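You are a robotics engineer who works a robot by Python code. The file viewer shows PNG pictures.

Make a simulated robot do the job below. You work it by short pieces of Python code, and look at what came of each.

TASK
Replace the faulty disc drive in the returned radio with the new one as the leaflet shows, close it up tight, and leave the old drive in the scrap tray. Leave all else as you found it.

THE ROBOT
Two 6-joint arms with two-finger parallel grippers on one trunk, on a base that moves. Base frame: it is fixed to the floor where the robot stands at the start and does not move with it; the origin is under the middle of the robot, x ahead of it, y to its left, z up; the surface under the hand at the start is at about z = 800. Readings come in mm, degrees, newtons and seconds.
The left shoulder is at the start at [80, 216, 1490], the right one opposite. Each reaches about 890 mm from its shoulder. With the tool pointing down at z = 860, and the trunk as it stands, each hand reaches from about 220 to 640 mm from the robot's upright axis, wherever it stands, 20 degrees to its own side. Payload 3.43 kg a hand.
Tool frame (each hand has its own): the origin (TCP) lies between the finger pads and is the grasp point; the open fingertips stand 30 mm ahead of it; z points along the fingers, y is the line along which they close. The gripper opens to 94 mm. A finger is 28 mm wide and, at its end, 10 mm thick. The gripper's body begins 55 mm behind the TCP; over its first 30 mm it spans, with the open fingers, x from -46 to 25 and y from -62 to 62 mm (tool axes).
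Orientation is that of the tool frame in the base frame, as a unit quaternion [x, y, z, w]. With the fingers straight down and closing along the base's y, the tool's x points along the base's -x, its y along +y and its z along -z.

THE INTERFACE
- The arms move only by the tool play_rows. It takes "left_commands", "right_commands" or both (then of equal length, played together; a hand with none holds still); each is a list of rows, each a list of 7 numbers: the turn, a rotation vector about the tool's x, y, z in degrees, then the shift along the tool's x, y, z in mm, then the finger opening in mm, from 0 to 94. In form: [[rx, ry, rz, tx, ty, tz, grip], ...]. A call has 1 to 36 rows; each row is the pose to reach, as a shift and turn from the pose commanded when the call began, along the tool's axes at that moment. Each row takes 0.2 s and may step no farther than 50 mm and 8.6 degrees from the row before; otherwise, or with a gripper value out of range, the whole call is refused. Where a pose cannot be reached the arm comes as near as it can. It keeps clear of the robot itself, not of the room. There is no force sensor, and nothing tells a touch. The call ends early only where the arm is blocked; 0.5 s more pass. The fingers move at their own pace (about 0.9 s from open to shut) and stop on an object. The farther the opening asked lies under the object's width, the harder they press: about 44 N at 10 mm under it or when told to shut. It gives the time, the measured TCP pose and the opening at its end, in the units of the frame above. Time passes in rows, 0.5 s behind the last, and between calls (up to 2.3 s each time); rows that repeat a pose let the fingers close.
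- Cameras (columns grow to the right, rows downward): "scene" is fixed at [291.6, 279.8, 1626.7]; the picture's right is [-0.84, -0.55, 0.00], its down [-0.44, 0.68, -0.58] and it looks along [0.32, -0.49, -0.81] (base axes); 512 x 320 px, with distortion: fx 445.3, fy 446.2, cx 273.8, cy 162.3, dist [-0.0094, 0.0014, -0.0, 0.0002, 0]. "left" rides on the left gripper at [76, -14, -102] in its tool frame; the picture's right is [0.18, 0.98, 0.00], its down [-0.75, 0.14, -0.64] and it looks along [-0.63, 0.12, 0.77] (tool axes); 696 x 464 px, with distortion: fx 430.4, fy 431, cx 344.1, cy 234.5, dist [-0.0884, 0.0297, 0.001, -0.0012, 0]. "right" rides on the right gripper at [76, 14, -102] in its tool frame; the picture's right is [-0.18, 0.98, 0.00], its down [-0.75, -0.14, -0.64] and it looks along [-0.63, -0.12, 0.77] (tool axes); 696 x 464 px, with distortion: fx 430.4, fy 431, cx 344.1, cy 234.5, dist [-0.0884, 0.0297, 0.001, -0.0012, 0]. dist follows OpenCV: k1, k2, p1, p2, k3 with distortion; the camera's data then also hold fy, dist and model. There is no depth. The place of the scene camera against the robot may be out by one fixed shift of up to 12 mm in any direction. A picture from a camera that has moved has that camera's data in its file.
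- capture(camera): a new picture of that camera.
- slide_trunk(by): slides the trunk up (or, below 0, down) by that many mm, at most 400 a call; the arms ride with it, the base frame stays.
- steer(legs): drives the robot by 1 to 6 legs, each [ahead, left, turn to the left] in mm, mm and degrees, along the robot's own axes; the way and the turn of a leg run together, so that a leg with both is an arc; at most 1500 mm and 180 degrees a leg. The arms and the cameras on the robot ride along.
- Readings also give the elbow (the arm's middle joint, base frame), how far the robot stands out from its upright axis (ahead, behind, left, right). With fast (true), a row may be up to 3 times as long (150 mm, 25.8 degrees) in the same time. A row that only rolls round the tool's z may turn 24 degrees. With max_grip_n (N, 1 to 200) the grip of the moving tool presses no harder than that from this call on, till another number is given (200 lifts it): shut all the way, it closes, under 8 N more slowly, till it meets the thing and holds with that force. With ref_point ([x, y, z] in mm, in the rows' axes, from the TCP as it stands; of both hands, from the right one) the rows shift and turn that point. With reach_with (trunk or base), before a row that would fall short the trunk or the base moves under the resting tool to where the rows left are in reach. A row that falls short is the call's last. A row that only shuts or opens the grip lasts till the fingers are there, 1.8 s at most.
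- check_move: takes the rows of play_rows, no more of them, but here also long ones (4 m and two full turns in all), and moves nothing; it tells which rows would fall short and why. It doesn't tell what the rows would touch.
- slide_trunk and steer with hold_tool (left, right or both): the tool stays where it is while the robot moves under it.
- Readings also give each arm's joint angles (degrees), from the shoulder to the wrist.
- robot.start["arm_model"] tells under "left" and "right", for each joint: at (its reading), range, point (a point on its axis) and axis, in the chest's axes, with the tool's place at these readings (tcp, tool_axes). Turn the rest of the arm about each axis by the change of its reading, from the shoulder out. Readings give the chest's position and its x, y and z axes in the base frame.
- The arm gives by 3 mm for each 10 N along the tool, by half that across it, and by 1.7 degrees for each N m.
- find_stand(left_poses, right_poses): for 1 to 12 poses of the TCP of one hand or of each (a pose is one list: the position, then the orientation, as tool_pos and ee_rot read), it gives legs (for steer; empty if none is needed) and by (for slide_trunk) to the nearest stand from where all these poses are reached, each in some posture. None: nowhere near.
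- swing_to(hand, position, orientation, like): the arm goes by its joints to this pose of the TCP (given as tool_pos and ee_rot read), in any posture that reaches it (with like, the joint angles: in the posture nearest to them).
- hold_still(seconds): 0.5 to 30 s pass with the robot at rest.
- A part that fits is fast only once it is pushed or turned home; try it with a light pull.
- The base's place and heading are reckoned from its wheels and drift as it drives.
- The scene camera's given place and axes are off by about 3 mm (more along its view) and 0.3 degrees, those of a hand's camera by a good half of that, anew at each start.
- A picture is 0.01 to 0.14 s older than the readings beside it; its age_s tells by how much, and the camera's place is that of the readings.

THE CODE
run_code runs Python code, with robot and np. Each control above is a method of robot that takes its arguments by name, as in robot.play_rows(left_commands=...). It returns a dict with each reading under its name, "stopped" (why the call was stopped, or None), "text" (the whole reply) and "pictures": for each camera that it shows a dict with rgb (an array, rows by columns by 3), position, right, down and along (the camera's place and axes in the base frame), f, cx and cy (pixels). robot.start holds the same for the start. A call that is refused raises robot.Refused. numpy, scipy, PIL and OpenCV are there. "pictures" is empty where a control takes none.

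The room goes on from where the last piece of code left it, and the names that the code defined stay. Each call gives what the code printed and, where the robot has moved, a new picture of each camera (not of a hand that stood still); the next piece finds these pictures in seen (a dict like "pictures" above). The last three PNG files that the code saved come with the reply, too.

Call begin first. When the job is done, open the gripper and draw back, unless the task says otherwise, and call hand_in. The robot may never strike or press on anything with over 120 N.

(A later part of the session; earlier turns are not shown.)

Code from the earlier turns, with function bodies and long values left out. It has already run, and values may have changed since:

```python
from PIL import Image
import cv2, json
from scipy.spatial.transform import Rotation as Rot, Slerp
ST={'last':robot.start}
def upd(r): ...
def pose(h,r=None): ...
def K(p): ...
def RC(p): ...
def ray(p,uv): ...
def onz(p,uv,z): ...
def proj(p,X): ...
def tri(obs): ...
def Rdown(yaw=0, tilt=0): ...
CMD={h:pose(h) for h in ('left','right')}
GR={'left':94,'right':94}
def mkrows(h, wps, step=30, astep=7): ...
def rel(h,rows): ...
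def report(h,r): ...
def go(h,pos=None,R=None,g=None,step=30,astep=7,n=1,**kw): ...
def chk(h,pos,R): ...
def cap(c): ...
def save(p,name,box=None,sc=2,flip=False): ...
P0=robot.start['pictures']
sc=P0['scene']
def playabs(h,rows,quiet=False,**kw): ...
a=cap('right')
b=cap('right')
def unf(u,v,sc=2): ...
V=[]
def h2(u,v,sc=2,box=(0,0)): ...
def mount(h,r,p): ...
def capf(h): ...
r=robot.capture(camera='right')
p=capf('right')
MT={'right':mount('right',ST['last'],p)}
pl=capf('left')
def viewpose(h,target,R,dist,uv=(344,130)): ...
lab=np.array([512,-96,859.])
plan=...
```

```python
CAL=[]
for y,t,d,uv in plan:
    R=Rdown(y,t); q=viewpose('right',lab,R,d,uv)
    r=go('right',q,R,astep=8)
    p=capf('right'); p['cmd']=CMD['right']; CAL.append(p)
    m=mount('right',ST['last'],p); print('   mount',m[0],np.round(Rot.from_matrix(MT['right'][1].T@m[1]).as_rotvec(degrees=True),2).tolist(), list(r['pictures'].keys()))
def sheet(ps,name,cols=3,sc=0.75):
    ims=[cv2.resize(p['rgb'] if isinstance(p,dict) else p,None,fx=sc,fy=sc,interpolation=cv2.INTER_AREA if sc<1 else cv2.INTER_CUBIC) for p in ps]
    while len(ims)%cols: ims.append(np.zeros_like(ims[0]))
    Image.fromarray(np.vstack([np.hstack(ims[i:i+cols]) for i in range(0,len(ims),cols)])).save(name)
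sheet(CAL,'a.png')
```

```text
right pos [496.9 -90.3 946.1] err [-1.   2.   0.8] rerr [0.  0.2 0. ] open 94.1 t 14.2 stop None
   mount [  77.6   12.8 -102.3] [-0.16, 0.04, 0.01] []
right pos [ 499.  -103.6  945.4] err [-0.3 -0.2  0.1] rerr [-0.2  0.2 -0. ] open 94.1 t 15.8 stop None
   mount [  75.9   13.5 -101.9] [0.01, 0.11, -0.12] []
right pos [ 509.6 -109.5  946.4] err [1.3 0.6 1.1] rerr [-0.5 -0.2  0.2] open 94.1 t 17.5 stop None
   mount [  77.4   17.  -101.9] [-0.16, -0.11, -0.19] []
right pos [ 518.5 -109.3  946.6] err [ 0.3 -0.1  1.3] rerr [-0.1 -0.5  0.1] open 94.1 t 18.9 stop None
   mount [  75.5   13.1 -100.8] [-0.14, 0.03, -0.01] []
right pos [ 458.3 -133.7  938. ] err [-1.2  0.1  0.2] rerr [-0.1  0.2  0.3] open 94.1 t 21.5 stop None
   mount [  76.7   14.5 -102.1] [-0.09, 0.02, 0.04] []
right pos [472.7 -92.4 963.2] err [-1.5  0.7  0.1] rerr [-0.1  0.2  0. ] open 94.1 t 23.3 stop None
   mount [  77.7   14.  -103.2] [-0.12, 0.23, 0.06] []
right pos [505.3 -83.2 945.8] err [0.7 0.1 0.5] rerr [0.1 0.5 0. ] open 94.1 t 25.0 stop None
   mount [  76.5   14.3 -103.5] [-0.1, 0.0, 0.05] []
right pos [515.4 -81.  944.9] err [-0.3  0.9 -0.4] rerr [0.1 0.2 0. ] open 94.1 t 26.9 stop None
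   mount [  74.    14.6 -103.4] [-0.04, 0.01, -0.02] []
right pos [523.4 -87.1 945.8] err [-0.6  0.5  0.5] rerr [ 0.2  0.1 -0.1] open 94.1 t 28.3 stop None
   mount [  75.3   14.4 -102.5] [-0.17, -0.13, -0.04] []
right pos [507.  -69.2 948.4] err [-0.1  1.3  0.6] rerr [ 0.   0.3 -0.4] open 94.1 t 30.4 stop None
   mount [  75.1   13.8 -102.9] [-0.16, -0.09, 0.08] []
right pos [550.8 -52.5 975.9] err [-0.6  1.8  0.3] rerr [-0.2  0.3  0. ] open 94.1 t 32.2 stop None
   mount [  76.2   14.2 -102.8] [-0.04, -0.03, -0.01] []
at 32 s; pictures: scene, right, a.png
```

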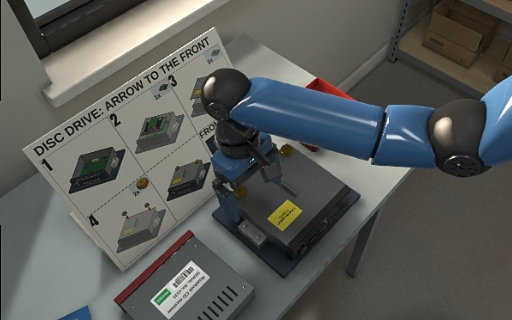

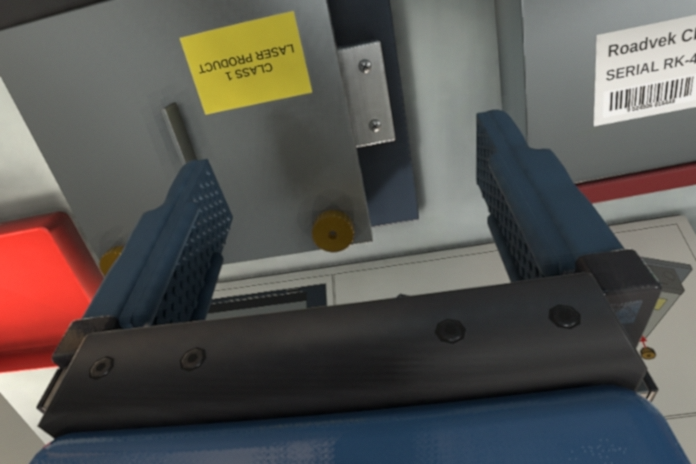

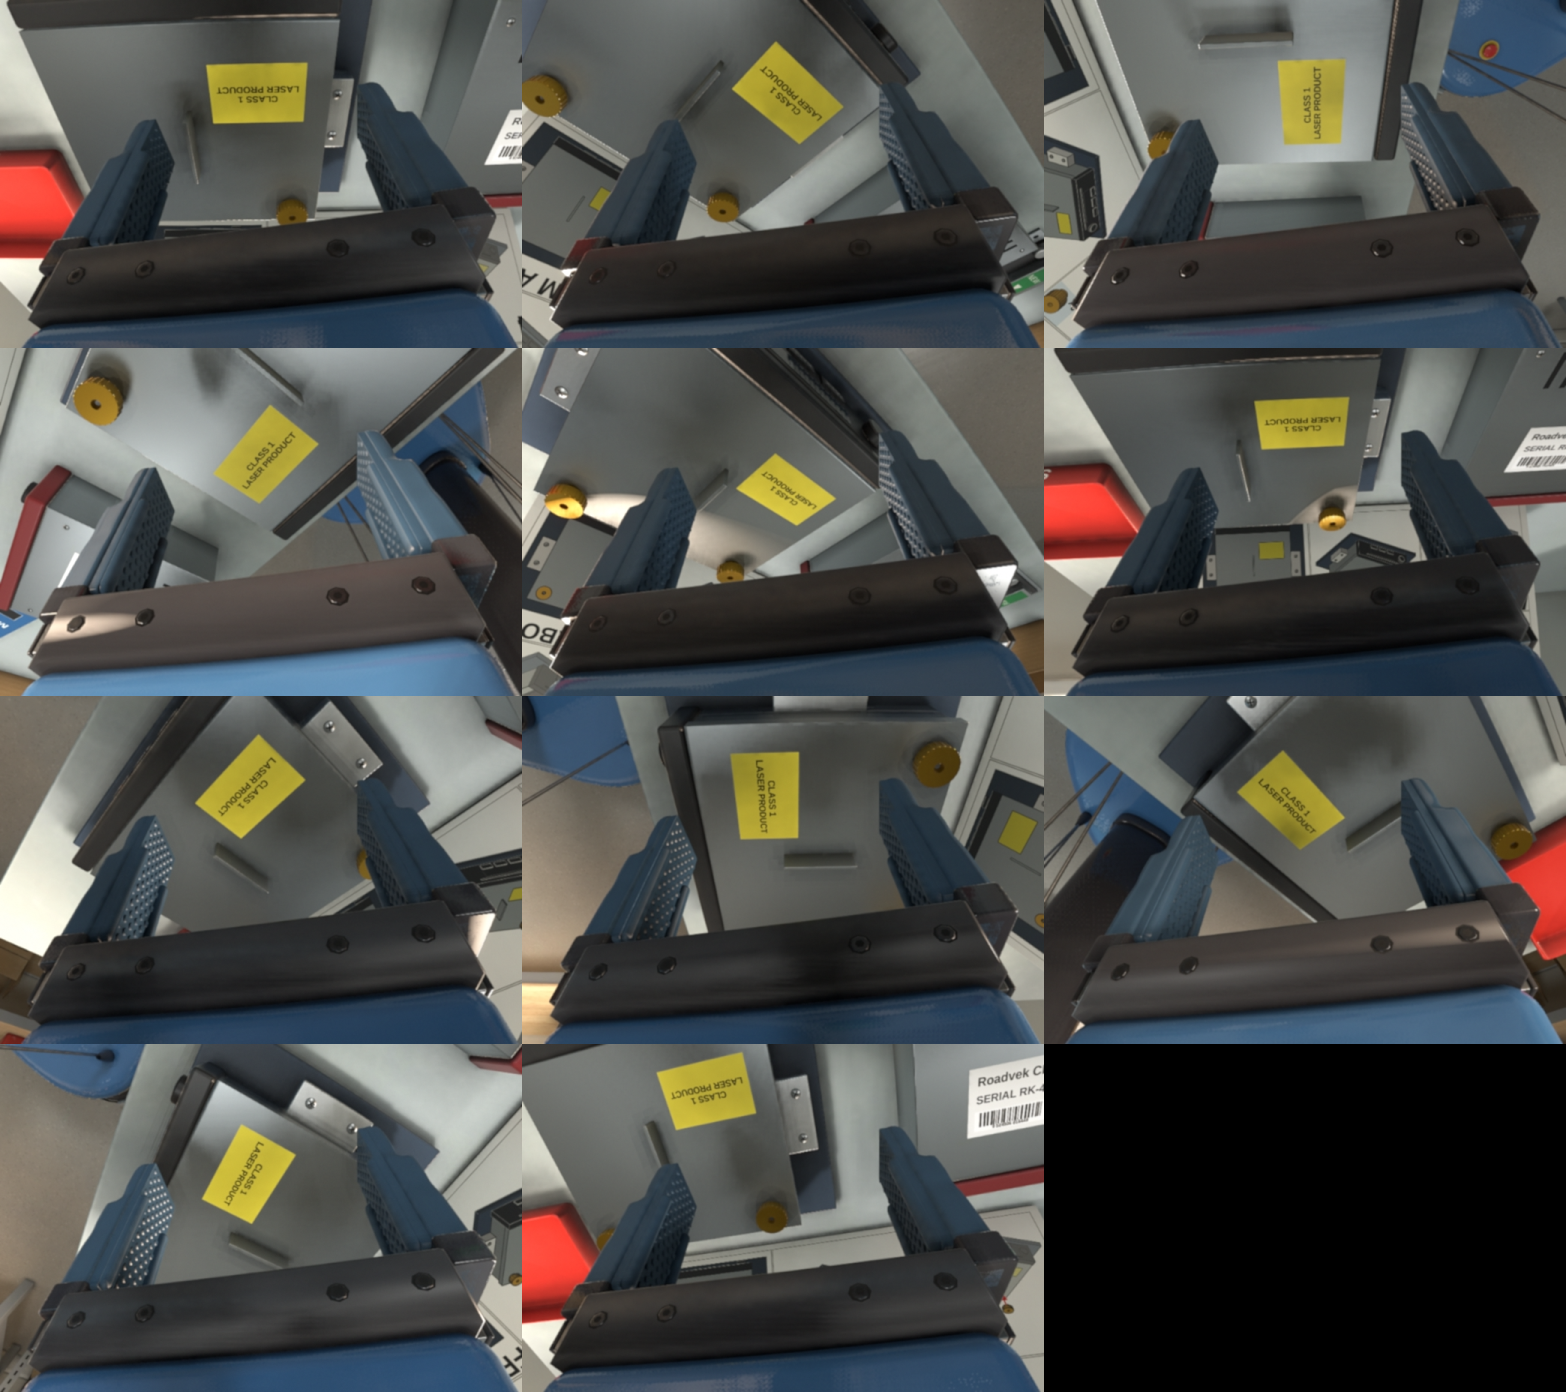

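```python
from scipy.optimize import least_squares
from scipy import ndimage as ndi
def undist(p,pts):
    return cv2.undistortPointsIter(np.array(pts,float).reshape(-1,1,2),K(p),np.array(p['dist'],float),None,K(p),(3,50,1e-9))[:,0]
def redist(p,pts):
    pts=np.array(pts,float); n=np.c_[(pts[:,0]-p['cx'])/p['f'],(pts[:,1]-p['cy'])/p['fy'],np.ones(len(pts))]
    return cv2.projectPoints(n,np.zeros(3),np.zeros(3),K(p),np.array(p['dist'],float))[0][:,0]
def quadfit(p,score,q0,w=4):
    lines=[]
    for i in range(4):
        A,B=q0[i],q0[(i+1)%4]; t=(B-A)/np.linalg.norm(B-A); n=np.array([-t[1],t[0]]); pts=[]
        for s in np.linspace(0.12,0.88,30):
            c=A+(B-A)*s; ks=np.arange(-w,w+.01,.25); xy=c+ks[:,None]*n
            v=ndi.map_coordinates(score,[xy[:,1],xy[:,0]],order=1); g=np.abs(np.gradient(v))**2
            pts.append(c+n*(g@ks)/g.sum())
        u=undist(p,pts); m=u.mean(0); d=np.linalg.svd(u-m)[2][1]; lines.append(np.r_[d,-d@m])
    cs=[np.cross(lines[i-1],lines[i]) for i in range(4)]
    return redist(p,[c[:2]/c[2] for c in cs])
def labelc(p):
    im=p['rgb'].astype(float); s=(im[...,0]+im[...,1])/2-im[...,2]
    m=((s>55)&(im[...,1]>0.85*im[...,0])).astype(np.uint8)
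    c=max(cv2.findContours(m,cv2.RETR_EXTERNAL,cv2.CHAIN_APPROX_NONE)[0],key=cv2.contourArea)
    q=cv2.approxPolyDP(cv2.convexHull(c),8,True)[:,0].astype(float); assert len(q)==4,q
    q=quadfit(p,s,q); q=quadfit(p,s,q)
    W=np.array([onz(p,u,858) for u in q]); d=W-W.mean(0); o=np.argsort(np.arctan2(d[:,1],d[:,0]))
    return q[o],W[o]
for p in CAL:
    p['lab'],W=labelc(p); print(W.mean(0))
NOM={'right':(np.array([76,14,-102.]),None),'left':(np.array([76,-14,-102.]),None)}
Mn=Rot.from_matrix([mount('right',{'right_tool_pos':p['tool'][0],'right_ee_rot':p['tool'][1].as_quat()},p)[1] for p in CAL]).mean().as_matrix()
NOM['right']=(NOM['right'][0],Mn)
def campose(p,src,x,h='right'):
    t,M=NOM[h]
    if src=='pic':
        Rt=RC(p)@M.T; T=np.array(p['position'])-Rt@t
    else:
        T,R=p[src]; Rt=R.as_matrix()
    return T+Rt@(t+x[:3]), Rt@M@Rot.from_rotvec(np.radians(x[3:6])).as_matrix()
def withpose(p,o,R):
    q=dict(p); q['position']=o; q['right'],q['down'],q['along']=R.T; return q
for src in ['pic','tool','cmd']:
    def res(x):
        X=x[6:].reshape(4,3)
        return np.r_[np.concatenate([(proj(withpose(p,*campose(p,src,x)),X)-p['lab']).ravel() for p in CAL]),x[:3]/2,x[3:6]/0.2]
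    f=least_squares(res,np.r_[np.zeros(6),W.ravel()])
    print(src,'rms',np.sqrt(np.mean(f.fun**2)),np.round(f.x[:6],2).tolist()); print(f.x[6:].reshape(4,3))
```

```text
[509.3 -94.9 858. ]
[509.  -90.6 858. ]
[504.6 -87.6 858. ]
[502.4 -86.9 858. ]
[510.8 -88.5 858. ]
[511.9 -93.9 858. ]
[508.  -98.7 858. ]
[ 503.3 -100.8  858. ]
[499.  -97.7 858. ]
[505.6 -99.  858. ]
[507.8 -94.4 858. ]
pic rms 1.3022144286001087 [4.49, 1.41, -1.12, -0.01, -0.06, -0.47]
[[ 479.7 -120.1  862.1]
 [ 519.4 -126.2  862.3]
 [ 528.5  -67.1  862.2]
 [ 489.   -61.   862. ]]
tool rms 0.9164008876285462 [4.62, 1.31, -3.94, 0.02, 0.05, -0.29]
[[ 480.3 -119.4  864.1]
 [ 519.9 -125.7  864.3]
 [ 529.1  -66.4  864.3]
 [ 489.6  -60.2  864.3]]
cmd rms 0.8750075535790863 [3.03, 1.03, -4.82, 0.32, -0.06, 0.09]
[[ 480.9 -120.   866.3]
 [ 519.9 -126.4  866.5]
 [ 529.6  -67.9  866.2]
 [ 490.5  -61.5  866.1]]
at 32 s; pictures: none, as the robot has not moved
```

```python
def rebase(h,pairs):
    # pairs: (cmd,(meas))
    dR=Rot.from_quat([(m[1]*c[1].inv()).as_quat() for c,m in pairs]).mean()
    dt=np.mean([m[0]-dR.apply(c[0]) for c,m in pairs],0)
    print('dR',np.round(dR.as_rotvec(degrees=True),2).tolist(),'resid',np.std([m[0]-dR.apply(c[0])-dt for c,m in pairs],0).round(2).tolist())
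    CMD[h]=(dR.apply(CMD[h][0])+dt,dR*CMD[h][1]); return dR,dt
dR,dt=rebase('right',[(p['cmd'],p['tool']) for p in CAL])
for p in CAL: p['cmd']=(dR.apply(p['cmd'][0])+dt,dR*p['cmd'][1])
go('right',[565,-115,930],Rdown(-9),g=0,n=6)
go('right',[565,-115,903])
fc=capf('right'); save(fc,'a.png')
for z in [900,898,896,894,892,890,888]:
    r=go('right',[565,-115,z])
    if pose('right')[0][2]-z>3.2: break
save(capf('right'),'b.png')
go('right',[565,-115,930])
```

```text
dR [0.17, 0.25, -0.01] resid [0.81, 0.71, 0.5]
right pos [ 564.5 -115.2  929.9] err [-0.5 -0.2 -0.1] rerr [-0.1 -0.2  0.1] open 0.1 t 33.9 stop None
right pos [ 566.4 -114.7  902.9] err [ 1.4  0.3 -0.1] rerr [-0.  -0.1  0.2] open 0.1 t 34.6 stop None
right pos [ 566.6 -115.1  900.2] err [ 1.6 -0.1  0.2] rerr [-0.1 -0.1  0.2] open 0.1 t 35.2 stop None
right pos [ 567.2 -115.4  898.7] err [ 2.2 -0.4  0.7] rerr [-0.1 -0.1  0.2] open 0.1 t 35.8 stop None
right pos [ 565.5 -115.7  897.8] err [ 0.5 -0.7  1.8] rerr [-0.1 -0.2  0.2] open 0.1 t 36.3 stop None
right pos [ 564.8 -114.6  895.6] err [-0.2  0.4  1.6] rerr [-0.1 -0.2  0.2] open 0.1 t 37.0 stop None
right pos [ 565.  -114.6  895.1] err [0.  0.4 3.1] rerr [-0.  -0.2  0.2] open 0.1 t 37.4 stop None
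right pos [ 565.1 -114.6  895.1] err [0.1 0.4 5.1] rerr [-0.  -0.1  0.2] open 0.1 t 37.9 stop None
right pos [ 564.1 -114.1  930.2] err [-0.9  0.9  0.2] rerr [-0.1 -0.2  0.2] open 0.1 t 38.9 stop None
at 39 s; pictures: scene, right, a.png, b.png
```

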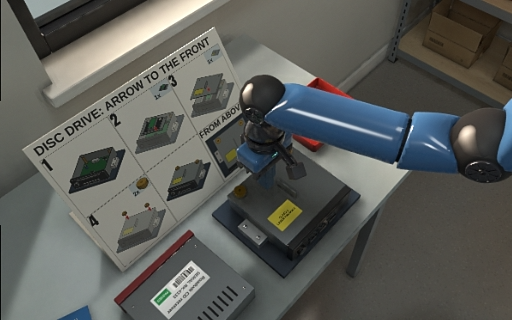

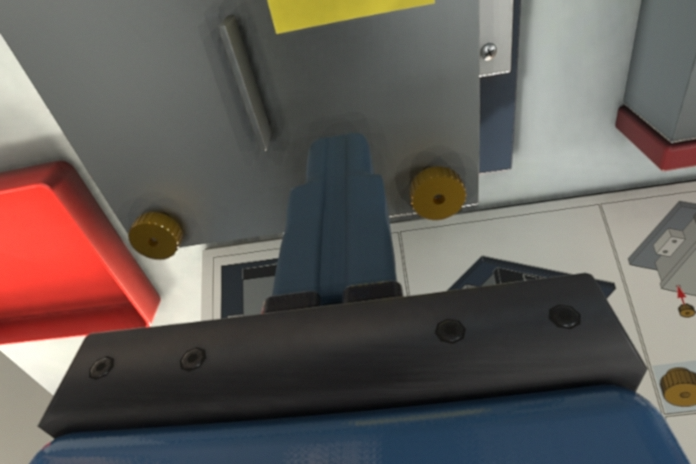

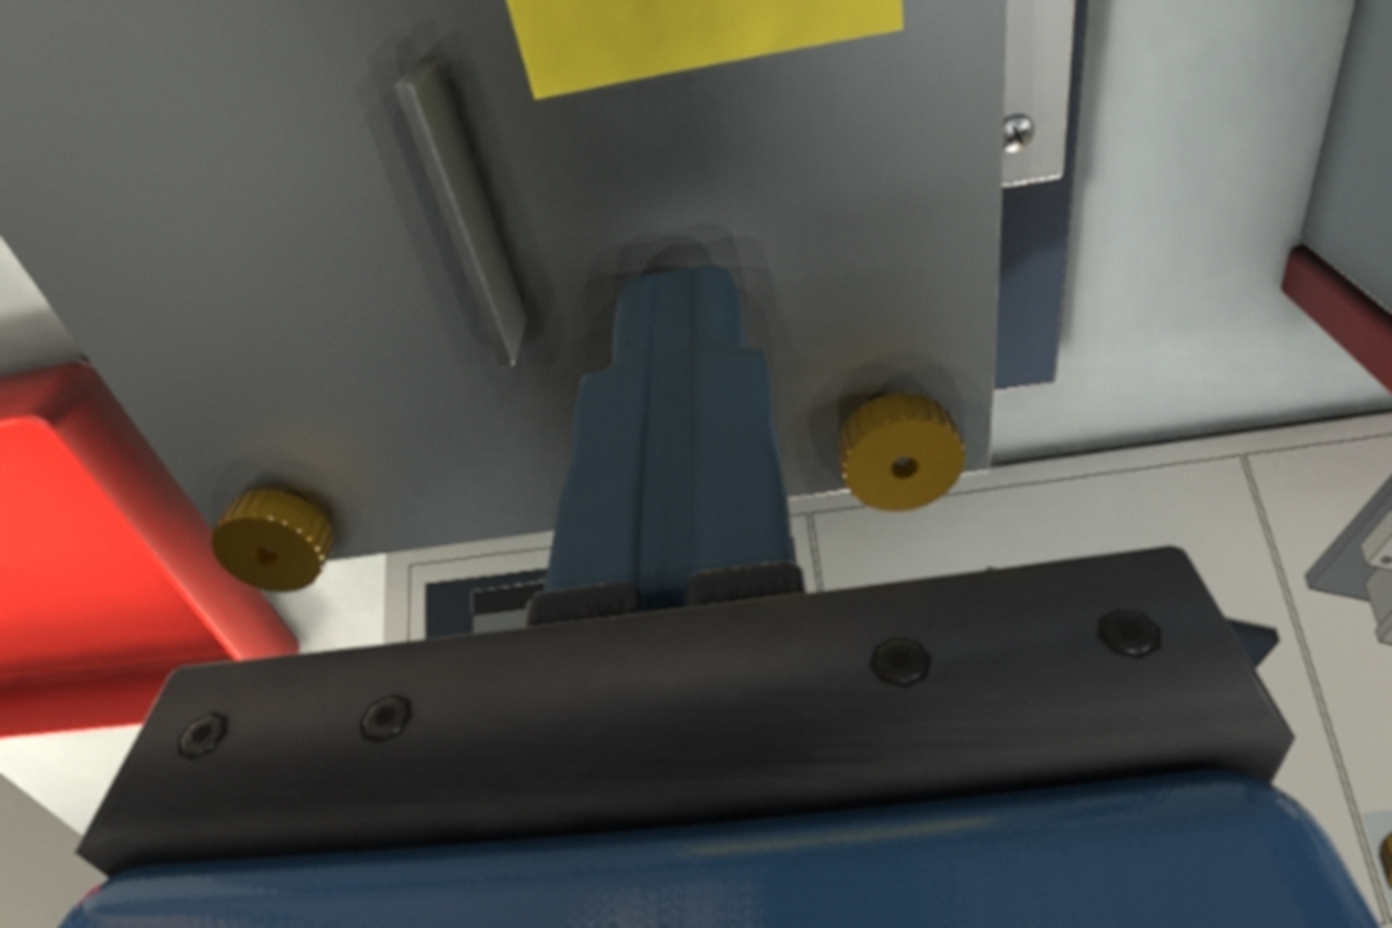

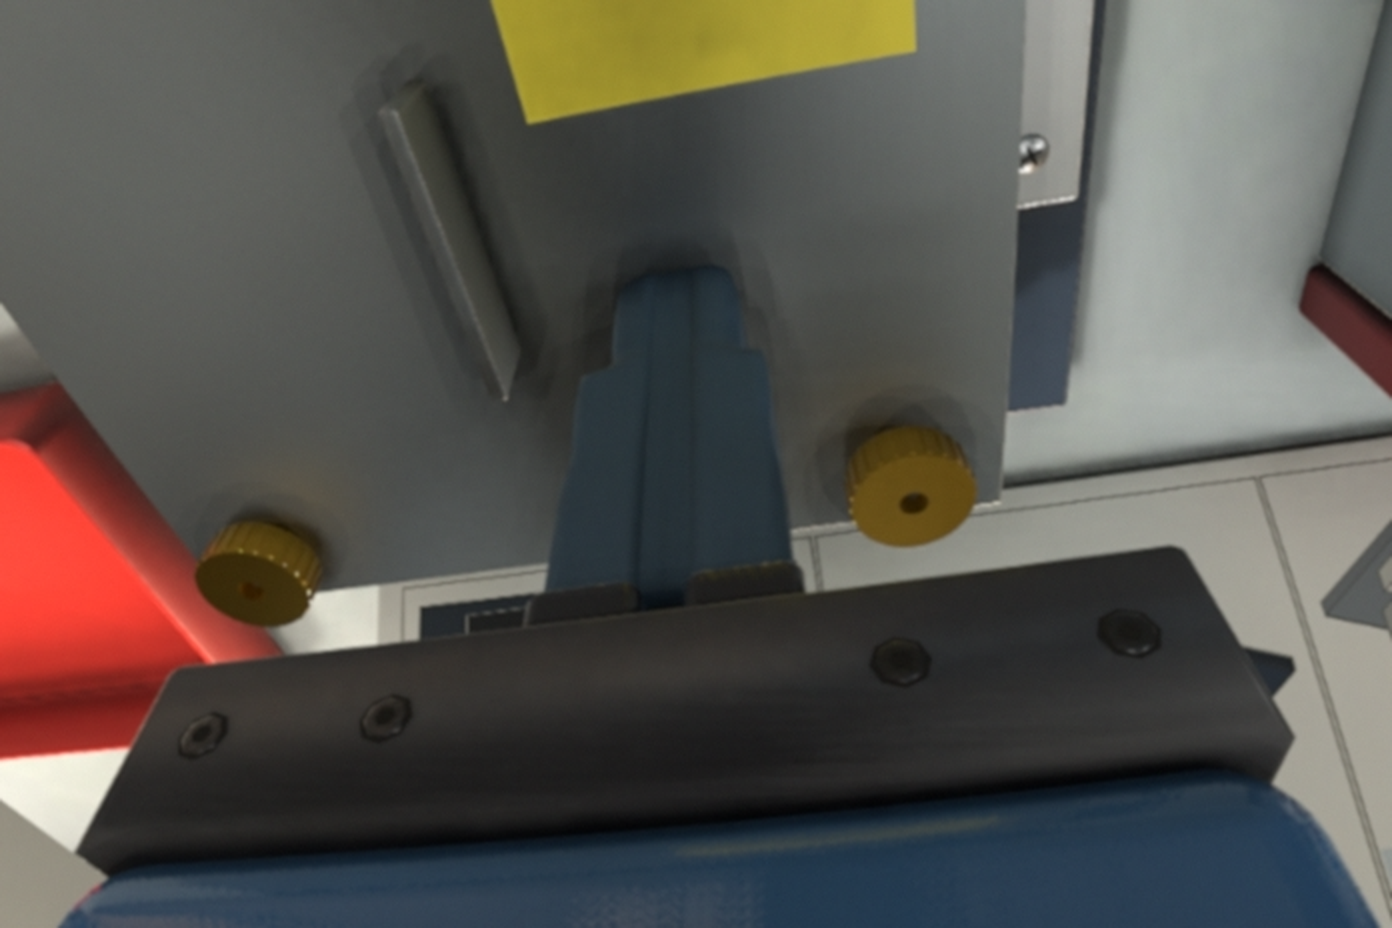

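```python
def avgpose(p):
    p['avg']=((p['tool'][0]+p['cmd'][0])/2,Rot.from_quat([p['tool'][1].as_quat(),p['cmd'][1].as_quat()]).mean())
for p in CAL: avgpose(p)
def res(x):
    X=np.c_[x[6:].reshape(4,2),np.full(4,865.2)]
    return np.r_[np.concatenate([(proj(withpose(p,*campose(p,'avg',x)),X)-p['lab']).ravel() for p in CAL]),x[:3]/2,x[3:6]/0.2]
f=least_squares(res,np.r_[np.zeros(6),W[:,:2].ravel()]); print(np.sqrt(np.mean(f.fun**2)),f.x[:6].round(2).tolist(),f.x[6:].reshape(4,2))
XM={'right':f.x[:6].copy(),'left':np.zeros(6)}; LAB=np.c_[f.x[6:].reshape(4,2),np.full(4,865.2)]
NOM['left']=(NOM['left'][0],np.array([[1,0,0],[0,-1,0],[0,0,1]])@Mn@np.diag([-1,1,1]))
print(NOM['left'][1].round(3).tolist())
def cal(p,h='right',src='avg'): return withpose(p,*campose(p,src,XM[h],h))
def shot(h,src='avg'):
    p=capf(h); p['cmd']=CMD[h]; avgpose(p); return cal(p,h,src)
C=[cal(p) for p in CAL]
def crop(p,X,hw=40,sc=4,marks=[]):
    u=proj(p,X)[0]; x0,y0=int(round(u[0]))-hw,int(round(u[1]))-hw
    im=np.array(Image.fromarray(p['rgb']).crop((x0,y0,x0+2*hw,y0+2*hw)).resize((2*hw*sc,2*hw*sc),Image.LANCZOS))
    for M in marks:
        for q in proj(p,M): cv2.circle(im,(int(round((q[0]-x0+.5)*sc-.5)),int(round((q[1]-y0+.5)*sc-.5))),1,(0,255,255),-1)
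    return im
def circ(c,r,n=24): t=np.linspace(0,2*np.pi,n,endpoint=False); return np.array(c)+r*np.c_[np.cos(t),np.sin(t),0*t]
nL,e=tri([(C[10],(333,235)),(C[3],(96/.75,(404-348)/.75)),(C[7],((939-522)/.75,(768-696)/.75)),(C[1],((723-522)/.75,208/.75))]); print(nL,e)
nR,e=tri([(C[1],((540-522)/.75,101/.75)),(C[8],((1513-1044)/.75,(843-696)/.75)),(C[4],((564-522)/.75,(506-348)/.75))]); print(nR,e)
ims=[crop(C[i],nL,marks=[circ(nL,12),nL]) for i in (0,1,3,4,5,7,10)]+[crop(C[i],nR,marks=[circ(nR,12),nR]) for i in (1,4,8)]
sheet(ims,'a.png',4,1)
```

```text
0.6658518418736804 [3.76, 1.15, -4.0, 0.17, -0.0, -0.11] [[ 480.2 -119.2]
 [ 519.6 -125.5]
 [ 529.   -66.7]
 [ 489.7  -60.4]]
[[0.184, -0.753, -0.631], [0.983, 0.141, 0.119], [-0.0, -0.642, 0.766]]
[606.  -84.  876.3] [1.07, 0.8, 0.92, 1.94]
[ 584.7 -221.   877.7] [0.08, 0.42, 0.38]
at 39 s; pictures: a.png
```

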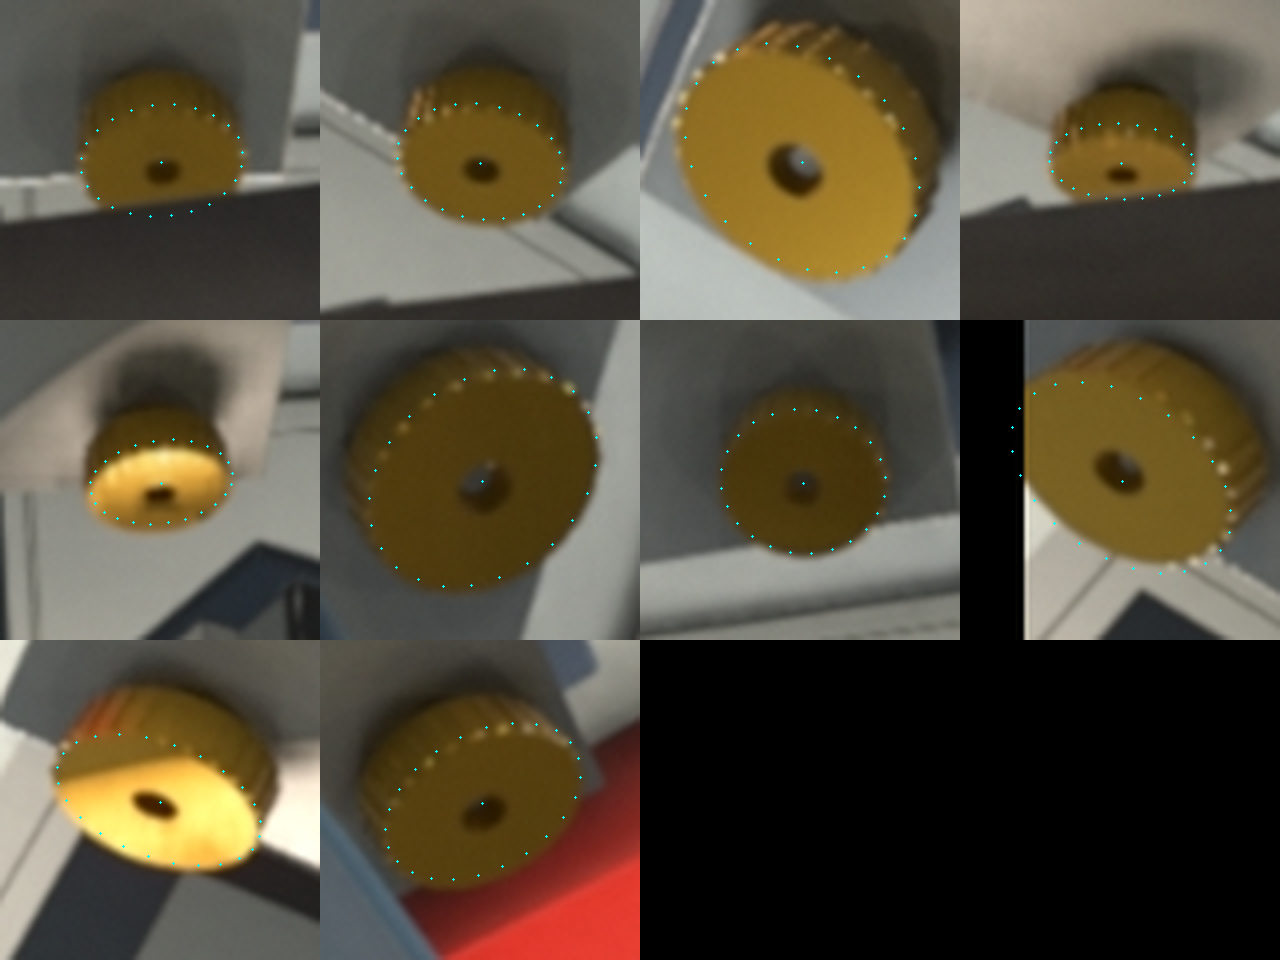

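```python
def uncrop(p,X,uv,hw=40,sc=4):
    u=proj(p,X)[0]; x0,y0=int(round(u[0]))-hw,int(round(u[1]))-hw
    w=2*hw*sc
    return (x0+(uv[0]%w+.5)/sc-.5,y0+(uv[1]%w+.5)/sc-.5)
oL=[(C[i],uncrop(C[i],nL,uv)) for i,uv in zip((0,1,3,4,5,7,10),[(163,171),(481,170),(795,169),(1123,175),(160,495),(485,487),(803,488)])]
oR=[(C[i],uncrop(C[i],nR,uv)) for i,uv in zip((1,4,8),[(1119,472),(155,804),(484,813)])]
nL,e=tri(oL); print(nL,e); nR,e=tri(oR); print(nR,e); print(np.linalg.norm(nL-nR),np.degrees(np.arctan2(*(nL-nR)[[0,1]])))
go('right',[500,-200,1000],Rdown(0),g=94)
go('right',[430,-340,1000],Rdown(0,-8))
S1=shot('right')
def topview(p,z,x0,x1,y0,y1,s=1.5,grid=50):
    xs=np.arange(x1,x0,-1/s); ys=np.arange(y1,y0,-1/s); X,Y=np.meshgrid(xs,ys,indexing='ij')
    Wp=np.c_[X.ravel(),Y.ravel(),np.full(X.size,z)]
    Xc=(Wp-np.array(p['position']))@RC(p); n=Xc[:,:2]/Xc[:,2:]; k1,k2,p1,p2,k3=p['dist']; r2=(n**2).sum(1); d=1+k1*r2+k2*r2**2
    u=(n[:,0]*d+2*p1*n[:,0]*n[:,1]+p2*(r2+2*n[:,0]**2))*p['f']+p['cx']; v=(n[:,1]*d+p1*(r2+2*n[:,1]**2)+2*p2*n[:,0]*n[:,1])*p['fy']+p['cy']
    u[Xc[:,2]<=0]=-9
    im=cv2.remap(p['rgb'],u.reshape(X.shape).astype(np.float32),v.reshape(X.shape).astype(np.float32),cv2.INTER_CUBIC)
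    if grid:
        ov=im.copy()
        for x in range(int(np.ceil(x0/grid))*grid,int(x1),grid):
            r_=int(round((x1-x)*s)); cv2.line(ov,(0,r_),(im.shape[1],r_),(0,255,255),1); cv2.putText(im,str(x),(2,r_-2),0,0.4,(255,255,0),1); cv2.putText(ov,str(x),(2,r_-2),0,0.4,(255,255,0),1)
        for y in range(int(np.ceil(y0/grid))*grid,int(y1),grid):
            c_=int(round((y1-y)*s)); cv2.line(ov,(c_,0),(c_,im.shape[0]),(0,255,255),1); cv2.putText(im,str(y),(c_+2,12),0,0.4,(255,255,0),1); cv2.putText(ov,str(y),(c_+2,12),0,0.4,(255,255,0),1)
        im=cv2.addWeighted(im,.7,ov,.3,0)
    return im
SC=cap('scene')
Image.fromarray(topview(SC,800,250,1000,-550,450,1.2)).save('a.png')
Image.fromarray(topview(S1,800,250,750,-600,-100,1.5)).save('b.png')
L1=shot('left','tool')
Image.fromarray(topview(L1,800,350,900,100,750,1.5)).save('c.png')
```

```text
[605.7 -83.9 878.5] [0.05, 0.47, 0.31, 0.38, 0.63, 0.3, 0.18]
[ 583.9 -221.4  878.4] [0.61, 0.3, 0.38]
139.25694275362045 9.034993389680963
right pos [ 500.7 -200.2 1000.7] err [ 0.7 -0.2  0.7] rerr [ 0.  -0.1  0.1] open 94.2 t 40.4 stop None
NOTE ['right hand out of reach, approached as far as the arm can: row 6 (row 6: joint 5 at its end (1 is at the shoulder); short by 17.0 mm and 1.0 degrees)']
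right pos [ 436.5 -323.7  997.4] err [ 6.5 16.3 -2.6] rerr [ 0. -1. -0.] open 94.2 t 42.0 stop None
Traceback (most recent call last):
  File "code13", line 10, in <module>
    go('right',[430,-340,1000],Rdown(0,-8))
    ~~^^^^^^^^^^^^^^^^^^^^^^^^^^^^^^^^^^^^^
  File "code2", line 64, in go
    return playabs(h,mkrows(h,[(pos,R,g,n)],step,astep),**kw)
  File "code5", line 11, in playabs
    report(h,r); CMD[h]=pose(h,r); raise RuntimeError('stopped/short: '+str(r['stopped']))
                                   ^^^^^^^^^^^^^^^^^^^^^^^^^^^^^^^^^^^^^^^^^^^^^^^^^^^^^^^
RuntimeError: stopped/short: None
at 42 s; pictures: scene, right
```

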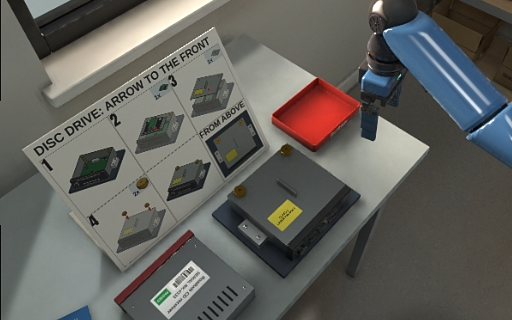

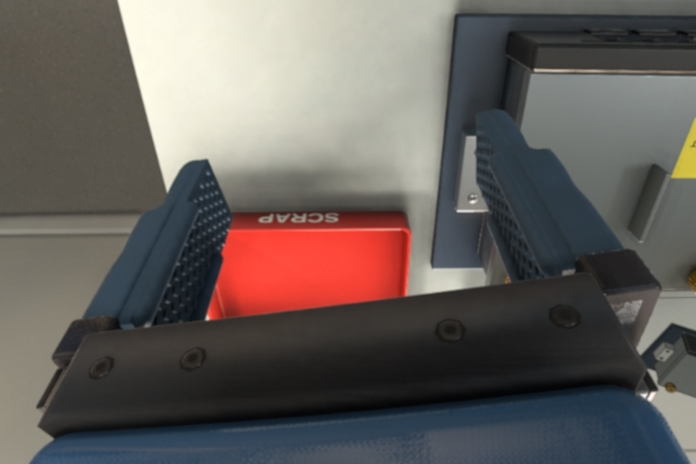

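```python
LOG={'left':[],'right':[]}
def playabs(h,rows,quiet=False,log=False,**kw):
    r=None
    while rows:
        ch,rows=rows[:36],rows[36:]
        r=upd(robot.play_rows(**{h+'_commands':rel(h,ch)},**kw))
        CMD[h]=(ch[-1][0],ch[-1][1]); GR[h]=ch[-1][2]
        extra=[l for l in r['text'].split('\n') if not l.startswith(('time_s','left_','right_','trunk travel','robot x','stands out','chest ','right joints allow','left joints allow','at '))]
        if extra: print('NOTE',extra)
        if r['stopped'] or 'short' in r['text']:
            report(h,r); CMD[h]=pose(h,r); LOG[h]=[]; raise RuntimeError('stopped/short: '+str(r['stopped']))
    if log: LOG[h].append((CMD[h],pose(h,r)))
    if not quiet: report(h,r)
    return r
def dorebase(h):
    dR,dt=rebase(h,LOG[h]); LOG[h]=[((dR.apply(c[0])+dt,dR*c[1]),m) for c,m in LOG[h]]; return dR,dt
S1=shot('right')
def topview(p,z,x0,x1,y0,y1,s=1.5,grid=50):
    xs=np.arange(x1,x0,-1/s); ys=np.arange(y1,y0,-1/s); X,Y=np.meshgrid(xs,ys,indexing='ij')
    Wp=np.c_[X.ravel(),Y.ravel(),np.full(X.size,z)]
    Xc=(Wp-np.array(p['position']))@RC(p); n=Xc[:,:2]/Xc[:,2:]; k1,k2,p1,p2,k3=p['dist']; r2=(n**2).sum(1); d=1+k1*r2+k2*r2**2
    u=(n[:,0]*d+2*p1*n[:,0]*n[:,1]+p2*(r2+2*n[:,0]**2))*p['f']+p['cx']; v=(n[:,1]*d+p1*(r2+2*n[:,1]**2)+2*p2*n[:,0]*n[:,1])*p['fy']+p['cy']
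    u[Xc[:,2]<=0]=-9
    im=cv2.remap(p['rgb'],u.reshape(X.shape).astype(np.float32),v.reshape(X.shape).astype(np.float32),cv2.INTER_CUBIC)
    if grid:
        ov=im.copy()
        for x in range(int(np.ceil(x0/grid))*grid,int(x1),grid):
            r_=int(round((x1-x)*s)); cv2.line(ov,(0,r_),(im.shape[1],r_),(0,255,255),1); cv2.putText(im,str(x),(2,r_-2),0,0.4,(255,255,0),1); cv2.putText(ov,str(x),(2,r_-2),0,0.4,(255,255,0),1)
        for y in range(int(np.ceil(y0/grid))*grid,int(y1),grid):
            c_=int(round((y1-y)*s)); cv2.line(ov,(c_,0),(c_,im.shape[0]),(0,255,255),1); cv2.putText(im,str(y),(c_+2,12),0,0.4,(255,255,0),1); cv2.putText(ov,str(y),(c_+2,12),0,0.4,(255,255,0),1)
        im=cv2.addWeighted(im,.7,ov,.3,0)
    return im
SC=cap('scene')
Image.fromarray(topview(SC,800,250,1000,-550,450,1.2)).save('a.png')
Image.fromarray(topview(S1,800,300,750,-600,-100,1.5)).save('b.png')
L1=shot('left','tool')
Image.fromarray(topview(L1,800,400,900,100,750,1.5)).save('c.png')
```

```text
at 42 s; pictures: a.png, b.png, c.png
```

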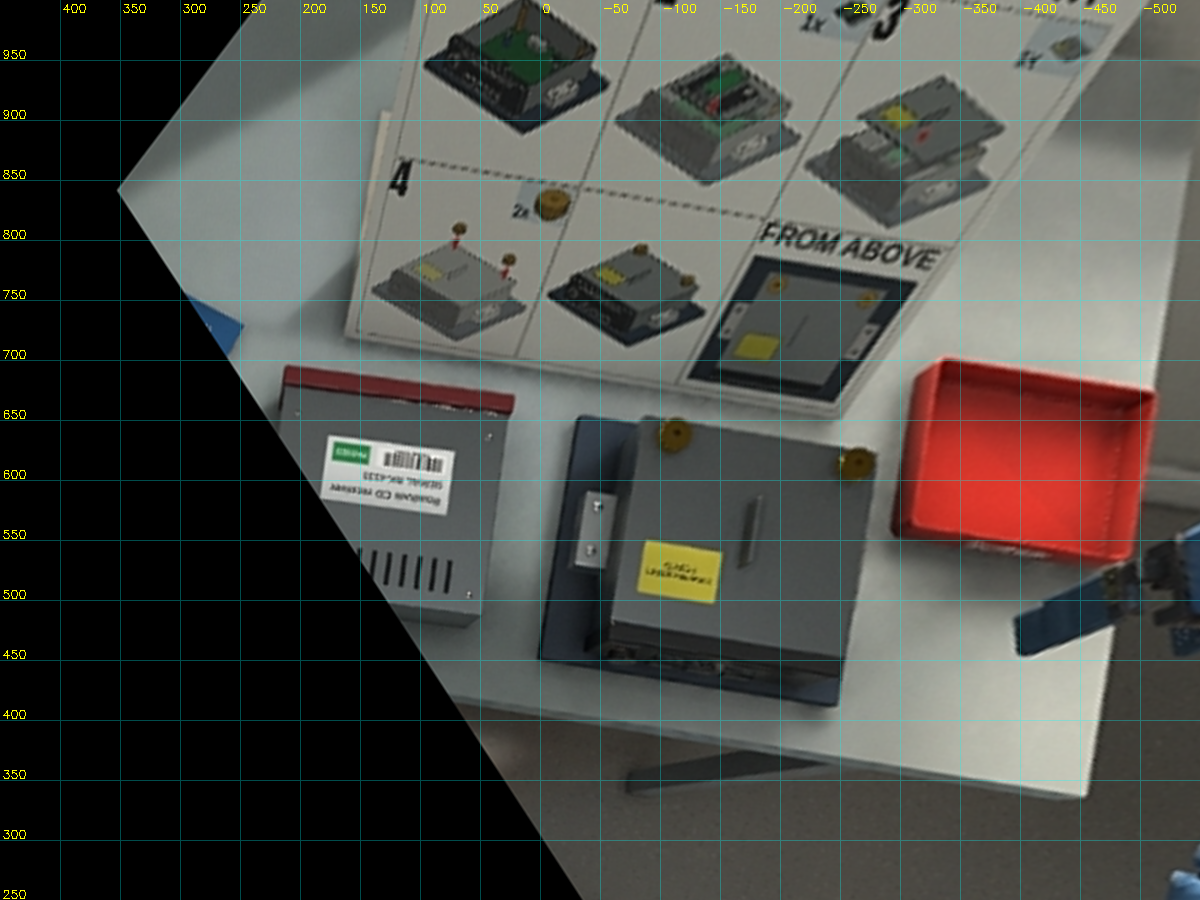

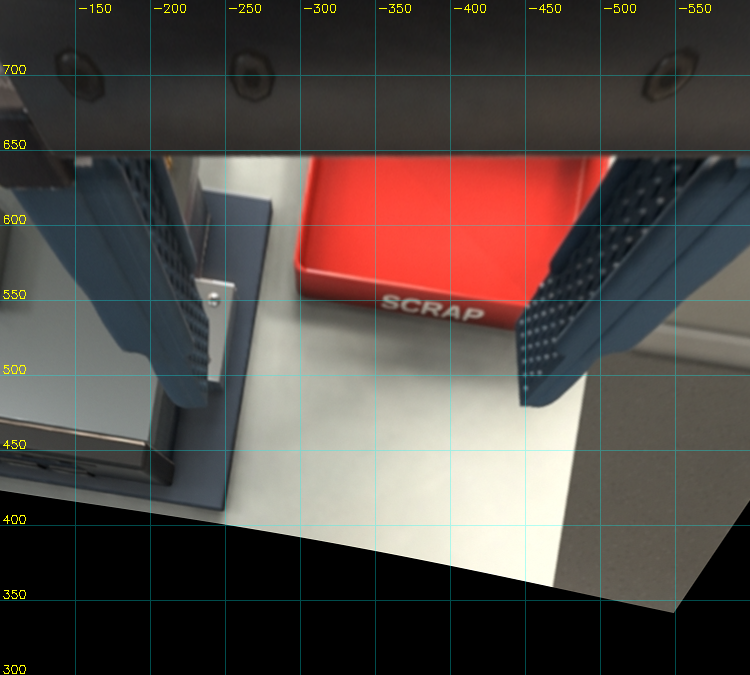

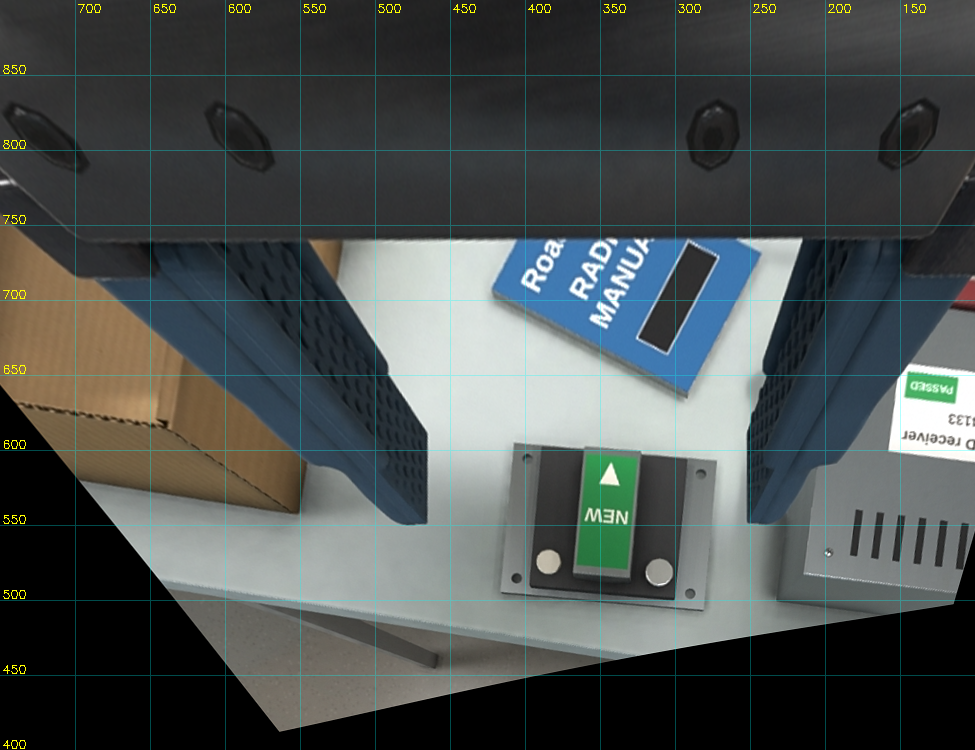

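```python
go('right',[500,-280,980],Rdown(0),log=True)
go('right',[540,-250,960],Rdown(0),log=True)
go('right',[584,-221,950],Rdown(0),g=46,log=True)
go('right',[584,-221,940],Rdown(0),log=True)
go('right',[584,-221,935],Rdown(-50),log=True)
go('right',[584,-221,935],Rdown(-100),log=True)
go('right',[584,-221,935],Rdown(-140),log=True)
print(ST['last']['text'])
dorebase('right')
go('right',[nR[0],nR[1],915],Rdown(-140),log=True)
p=shot('right'); 
Image.fromarray(crop(p,nR,100,4,[circ(nR,12),nR])).save('a.png')
```

```text
right pos [ 501.8 -281.9  982.4] err [ 1.8 -1.9  2.4] rerr [0. 0. 0.] open 94.2 t 43.0 stop None
right pos [ 540.8 -253.8  962. ] err [ 0.8 -3.8  2. ] rerr [-0.1 -0.1  0. ] open 94.2 t 43.9 stop None
right pos [ 586.6 -222.2  952.5] err [ 2.6 -1.2  2.5] rerr [ 0.5 -0.2  0. ] open 46.2 t 45.0 stop None
right pos [ 586.1 -222.9  941.5] err [ 2.1 -1.9  1.5] rerr [ 0.5 -0.2  0. ] open 46.2 t 45.6 stop None
right pos [ 586.5 -222.3  936.1] err [ 2.5 -1.3  1.1] rerr [-0.1 -0.3 -0.1] open 46.2 t 47.7 stop None
right pos [ 586.  -222.7  935.6] err [ 2.  -1.7  0.6] rerr [-0.3 -0.1  0.3] open 46.2 t 49.6 stop None
right pos [ 585.3 -223.5  935.5] err [ 1.3 -2.5  0.5] rerr [-0.4  0.2  0.1] open 46.2 t 51.1 stop None
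time_s: 51.1
left_tool_pos: [480.5, 340.5, 999.7]
left_ee_rot: [0.0, 1.0, -0.001, -0.003]
left_opening: 94.0
left_joint angles: [17.3, 11.4, 0.0, 96.6, -0.1, -108.3, -17.3]
left_elbow: [185.9, 245.0, 1142.2]
right_tool_pos: [585.3, -223.5, 935.5]
right_ee_rot: [0.94, 0.341, 0.003, 0.003]
right_opening: 46.2
right_joint angles: [0.7, 24.9, 0.0, 65.1, -0.2, -89.6, 139.5]
right_elbow: [263.5, -217.6, 1175.5]
right joints allow a turn about the tool's z of: [30.0, -310.0]
trunk travel left (down, up): [-822.0, 18.0]
robot x, y, heading: [-3.1, -0.3, -0.1]
stands out: [680.0, 332.0, 403.0, 304.0]
chest position: [1.1, 0.2, 1490.0]
chest axes: [[1.0, 0.0, -0.0002], [0.0, 1.0, 0.0], [0.0002, 0.0, 1.0]]
dR [-0.19, -0.23, -0.05] resid [0.57, 0.85, 0.79]
right pos [ 584.  -221.3  912.4] err [ 0.1  0.1 -2.6] rerr [0.2 0.1 0. ] open 46.2 t 51.8 stop None
at 52 s; pictures: scene, right, a.png
```

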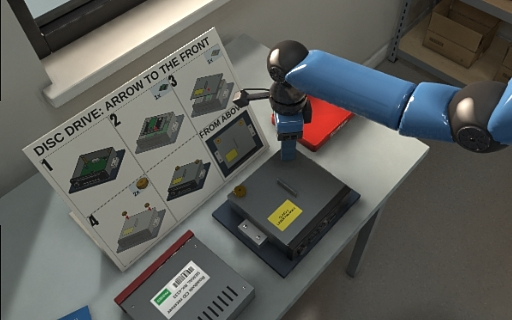

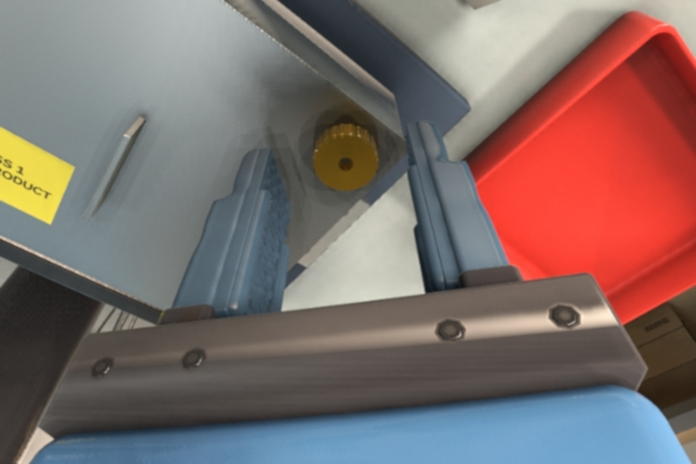

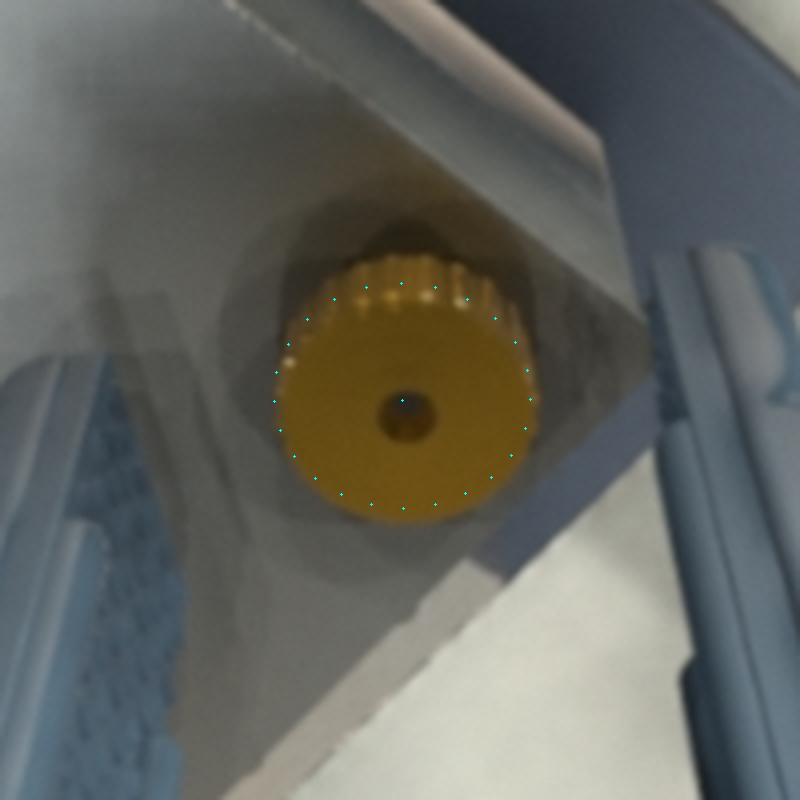

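```python
def brass(p):
    im=p['rgb'].astype(float); s=im.sum(2)+15
    return (np.minimum(im[...,0],im[...,1]*1.45)-im[...,2])/s
def fitnut(p,c0,r=12,hgt=11,free=(0,1),w=7,show=False):
    sc_=brass(p); c=np.array(c0,float)
    for it in range(4):
        top=circ(c,r,72); bot=top-[0,0,hgt]; allp=np.r_[top,bot]; u=proj(p,allp)
        idx=cv2.convexHull(u.astype(np.float32),returnPoints=False)[:,0]
        cen=proj(p,c)[0]; cb=proj(p,c-[0,0,hgt])[0]; D=[];T=[];N=[]
        for i in idx:
            base=0 if i<72 else 72; t=u[base+(i+1)%72]-u[base+(i-1)%72]; n=np.array([t[1],-t[0]]); n/=np.linalg.norm(n)
            if n@(u[i]-(cen if i<72 else cb))<0: n=-n
            ks=np.arange(-w,w+.01,.25); xy=u[i]+ks[:,None]*n
            v=ndi.map_coordinates(sc_,[xy[:,1],xy[:,0]],order=1); g=-np.gradient(ndi.gaussian_filter1d(v,2))
            if v[0]-v[-1]<0.1: continue
            g=np.clip(g,0,None)**3; k=(g@ks)/g.sum(); D.append(allp[i]-c);T.append(u[i]+n*k);N.append(n)
        D,T,N=map(np.array,(D,T,N))
        def rs(x):
            cc=c.copy(); cc[list(free)]+=x[:len(free)]
            return ((proj(p,cc+D)-T)*N).sum(1)+x[-1]
        f=least_squares(rs,np.zeros(len(free)+1),loss='soft_l1',f_scale=0.5); c[list(free)]+=f.x[:len(free)]
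        w=max(4,w-1)
    return c,round(float(f.x[-1]),2),len(D)
RV=[]
for y in (-140,-50,40,130):
    go('right',[nR[0],nR[1],915],Rdown(y),log=True,astep=22)
    p=shot('right','cmd'); RV.append(p); c=fitnut(p,nR); p['nut']=c[0]; print(y,c)
print(np.mean([p['nut'] for p in RV],0))
sheet([crop(p,nR,50,4,[circ(p['nut'],12),p['nut'],circ(p['nut']-[0,0,11],12)]) for p in RV],'a.png',4,1)
```

```text
right pos [ 583.9 -221.2  912.5] err [ 0.   0.2 -2.5] rerr [0.1 0.1 0. ] open 46.2 t 52.1 stop None
-140 (array([ 582.1, -223.3,  878.4]), -0.04, 73)
right pos [ 584.6 -220.2  913.4] err [ 0.7  1.2 -1.6] rerr [-0.1  0.1 -0.1] open 46.2 t 53.7 stop None
-50 (array([ 584.5, -224.7,  878.4]), -0.78, 74)
right pos [ 584.8 -219.7  913.5] err [ 0.9  1.7 -1.5] rerr [-0.2  0.  -0.2] open 46.2 t 55.1 stop None
40 (array([ 585.1, -223.1,  878.4]), -0.64, 74)
right pos [ 583.5 -221.3  913.4] err [-0.4  0.1 -1.6] rerr [ 0.1 -0.1 -0.1] open 46.2 t 56.6 stop None
130 (array([ 583.7, -222. ,  878.4]), -0.23, 74)
[ 583.9 -223.3  878.4]
at 57 s; pictures: scene, right, a.png
```

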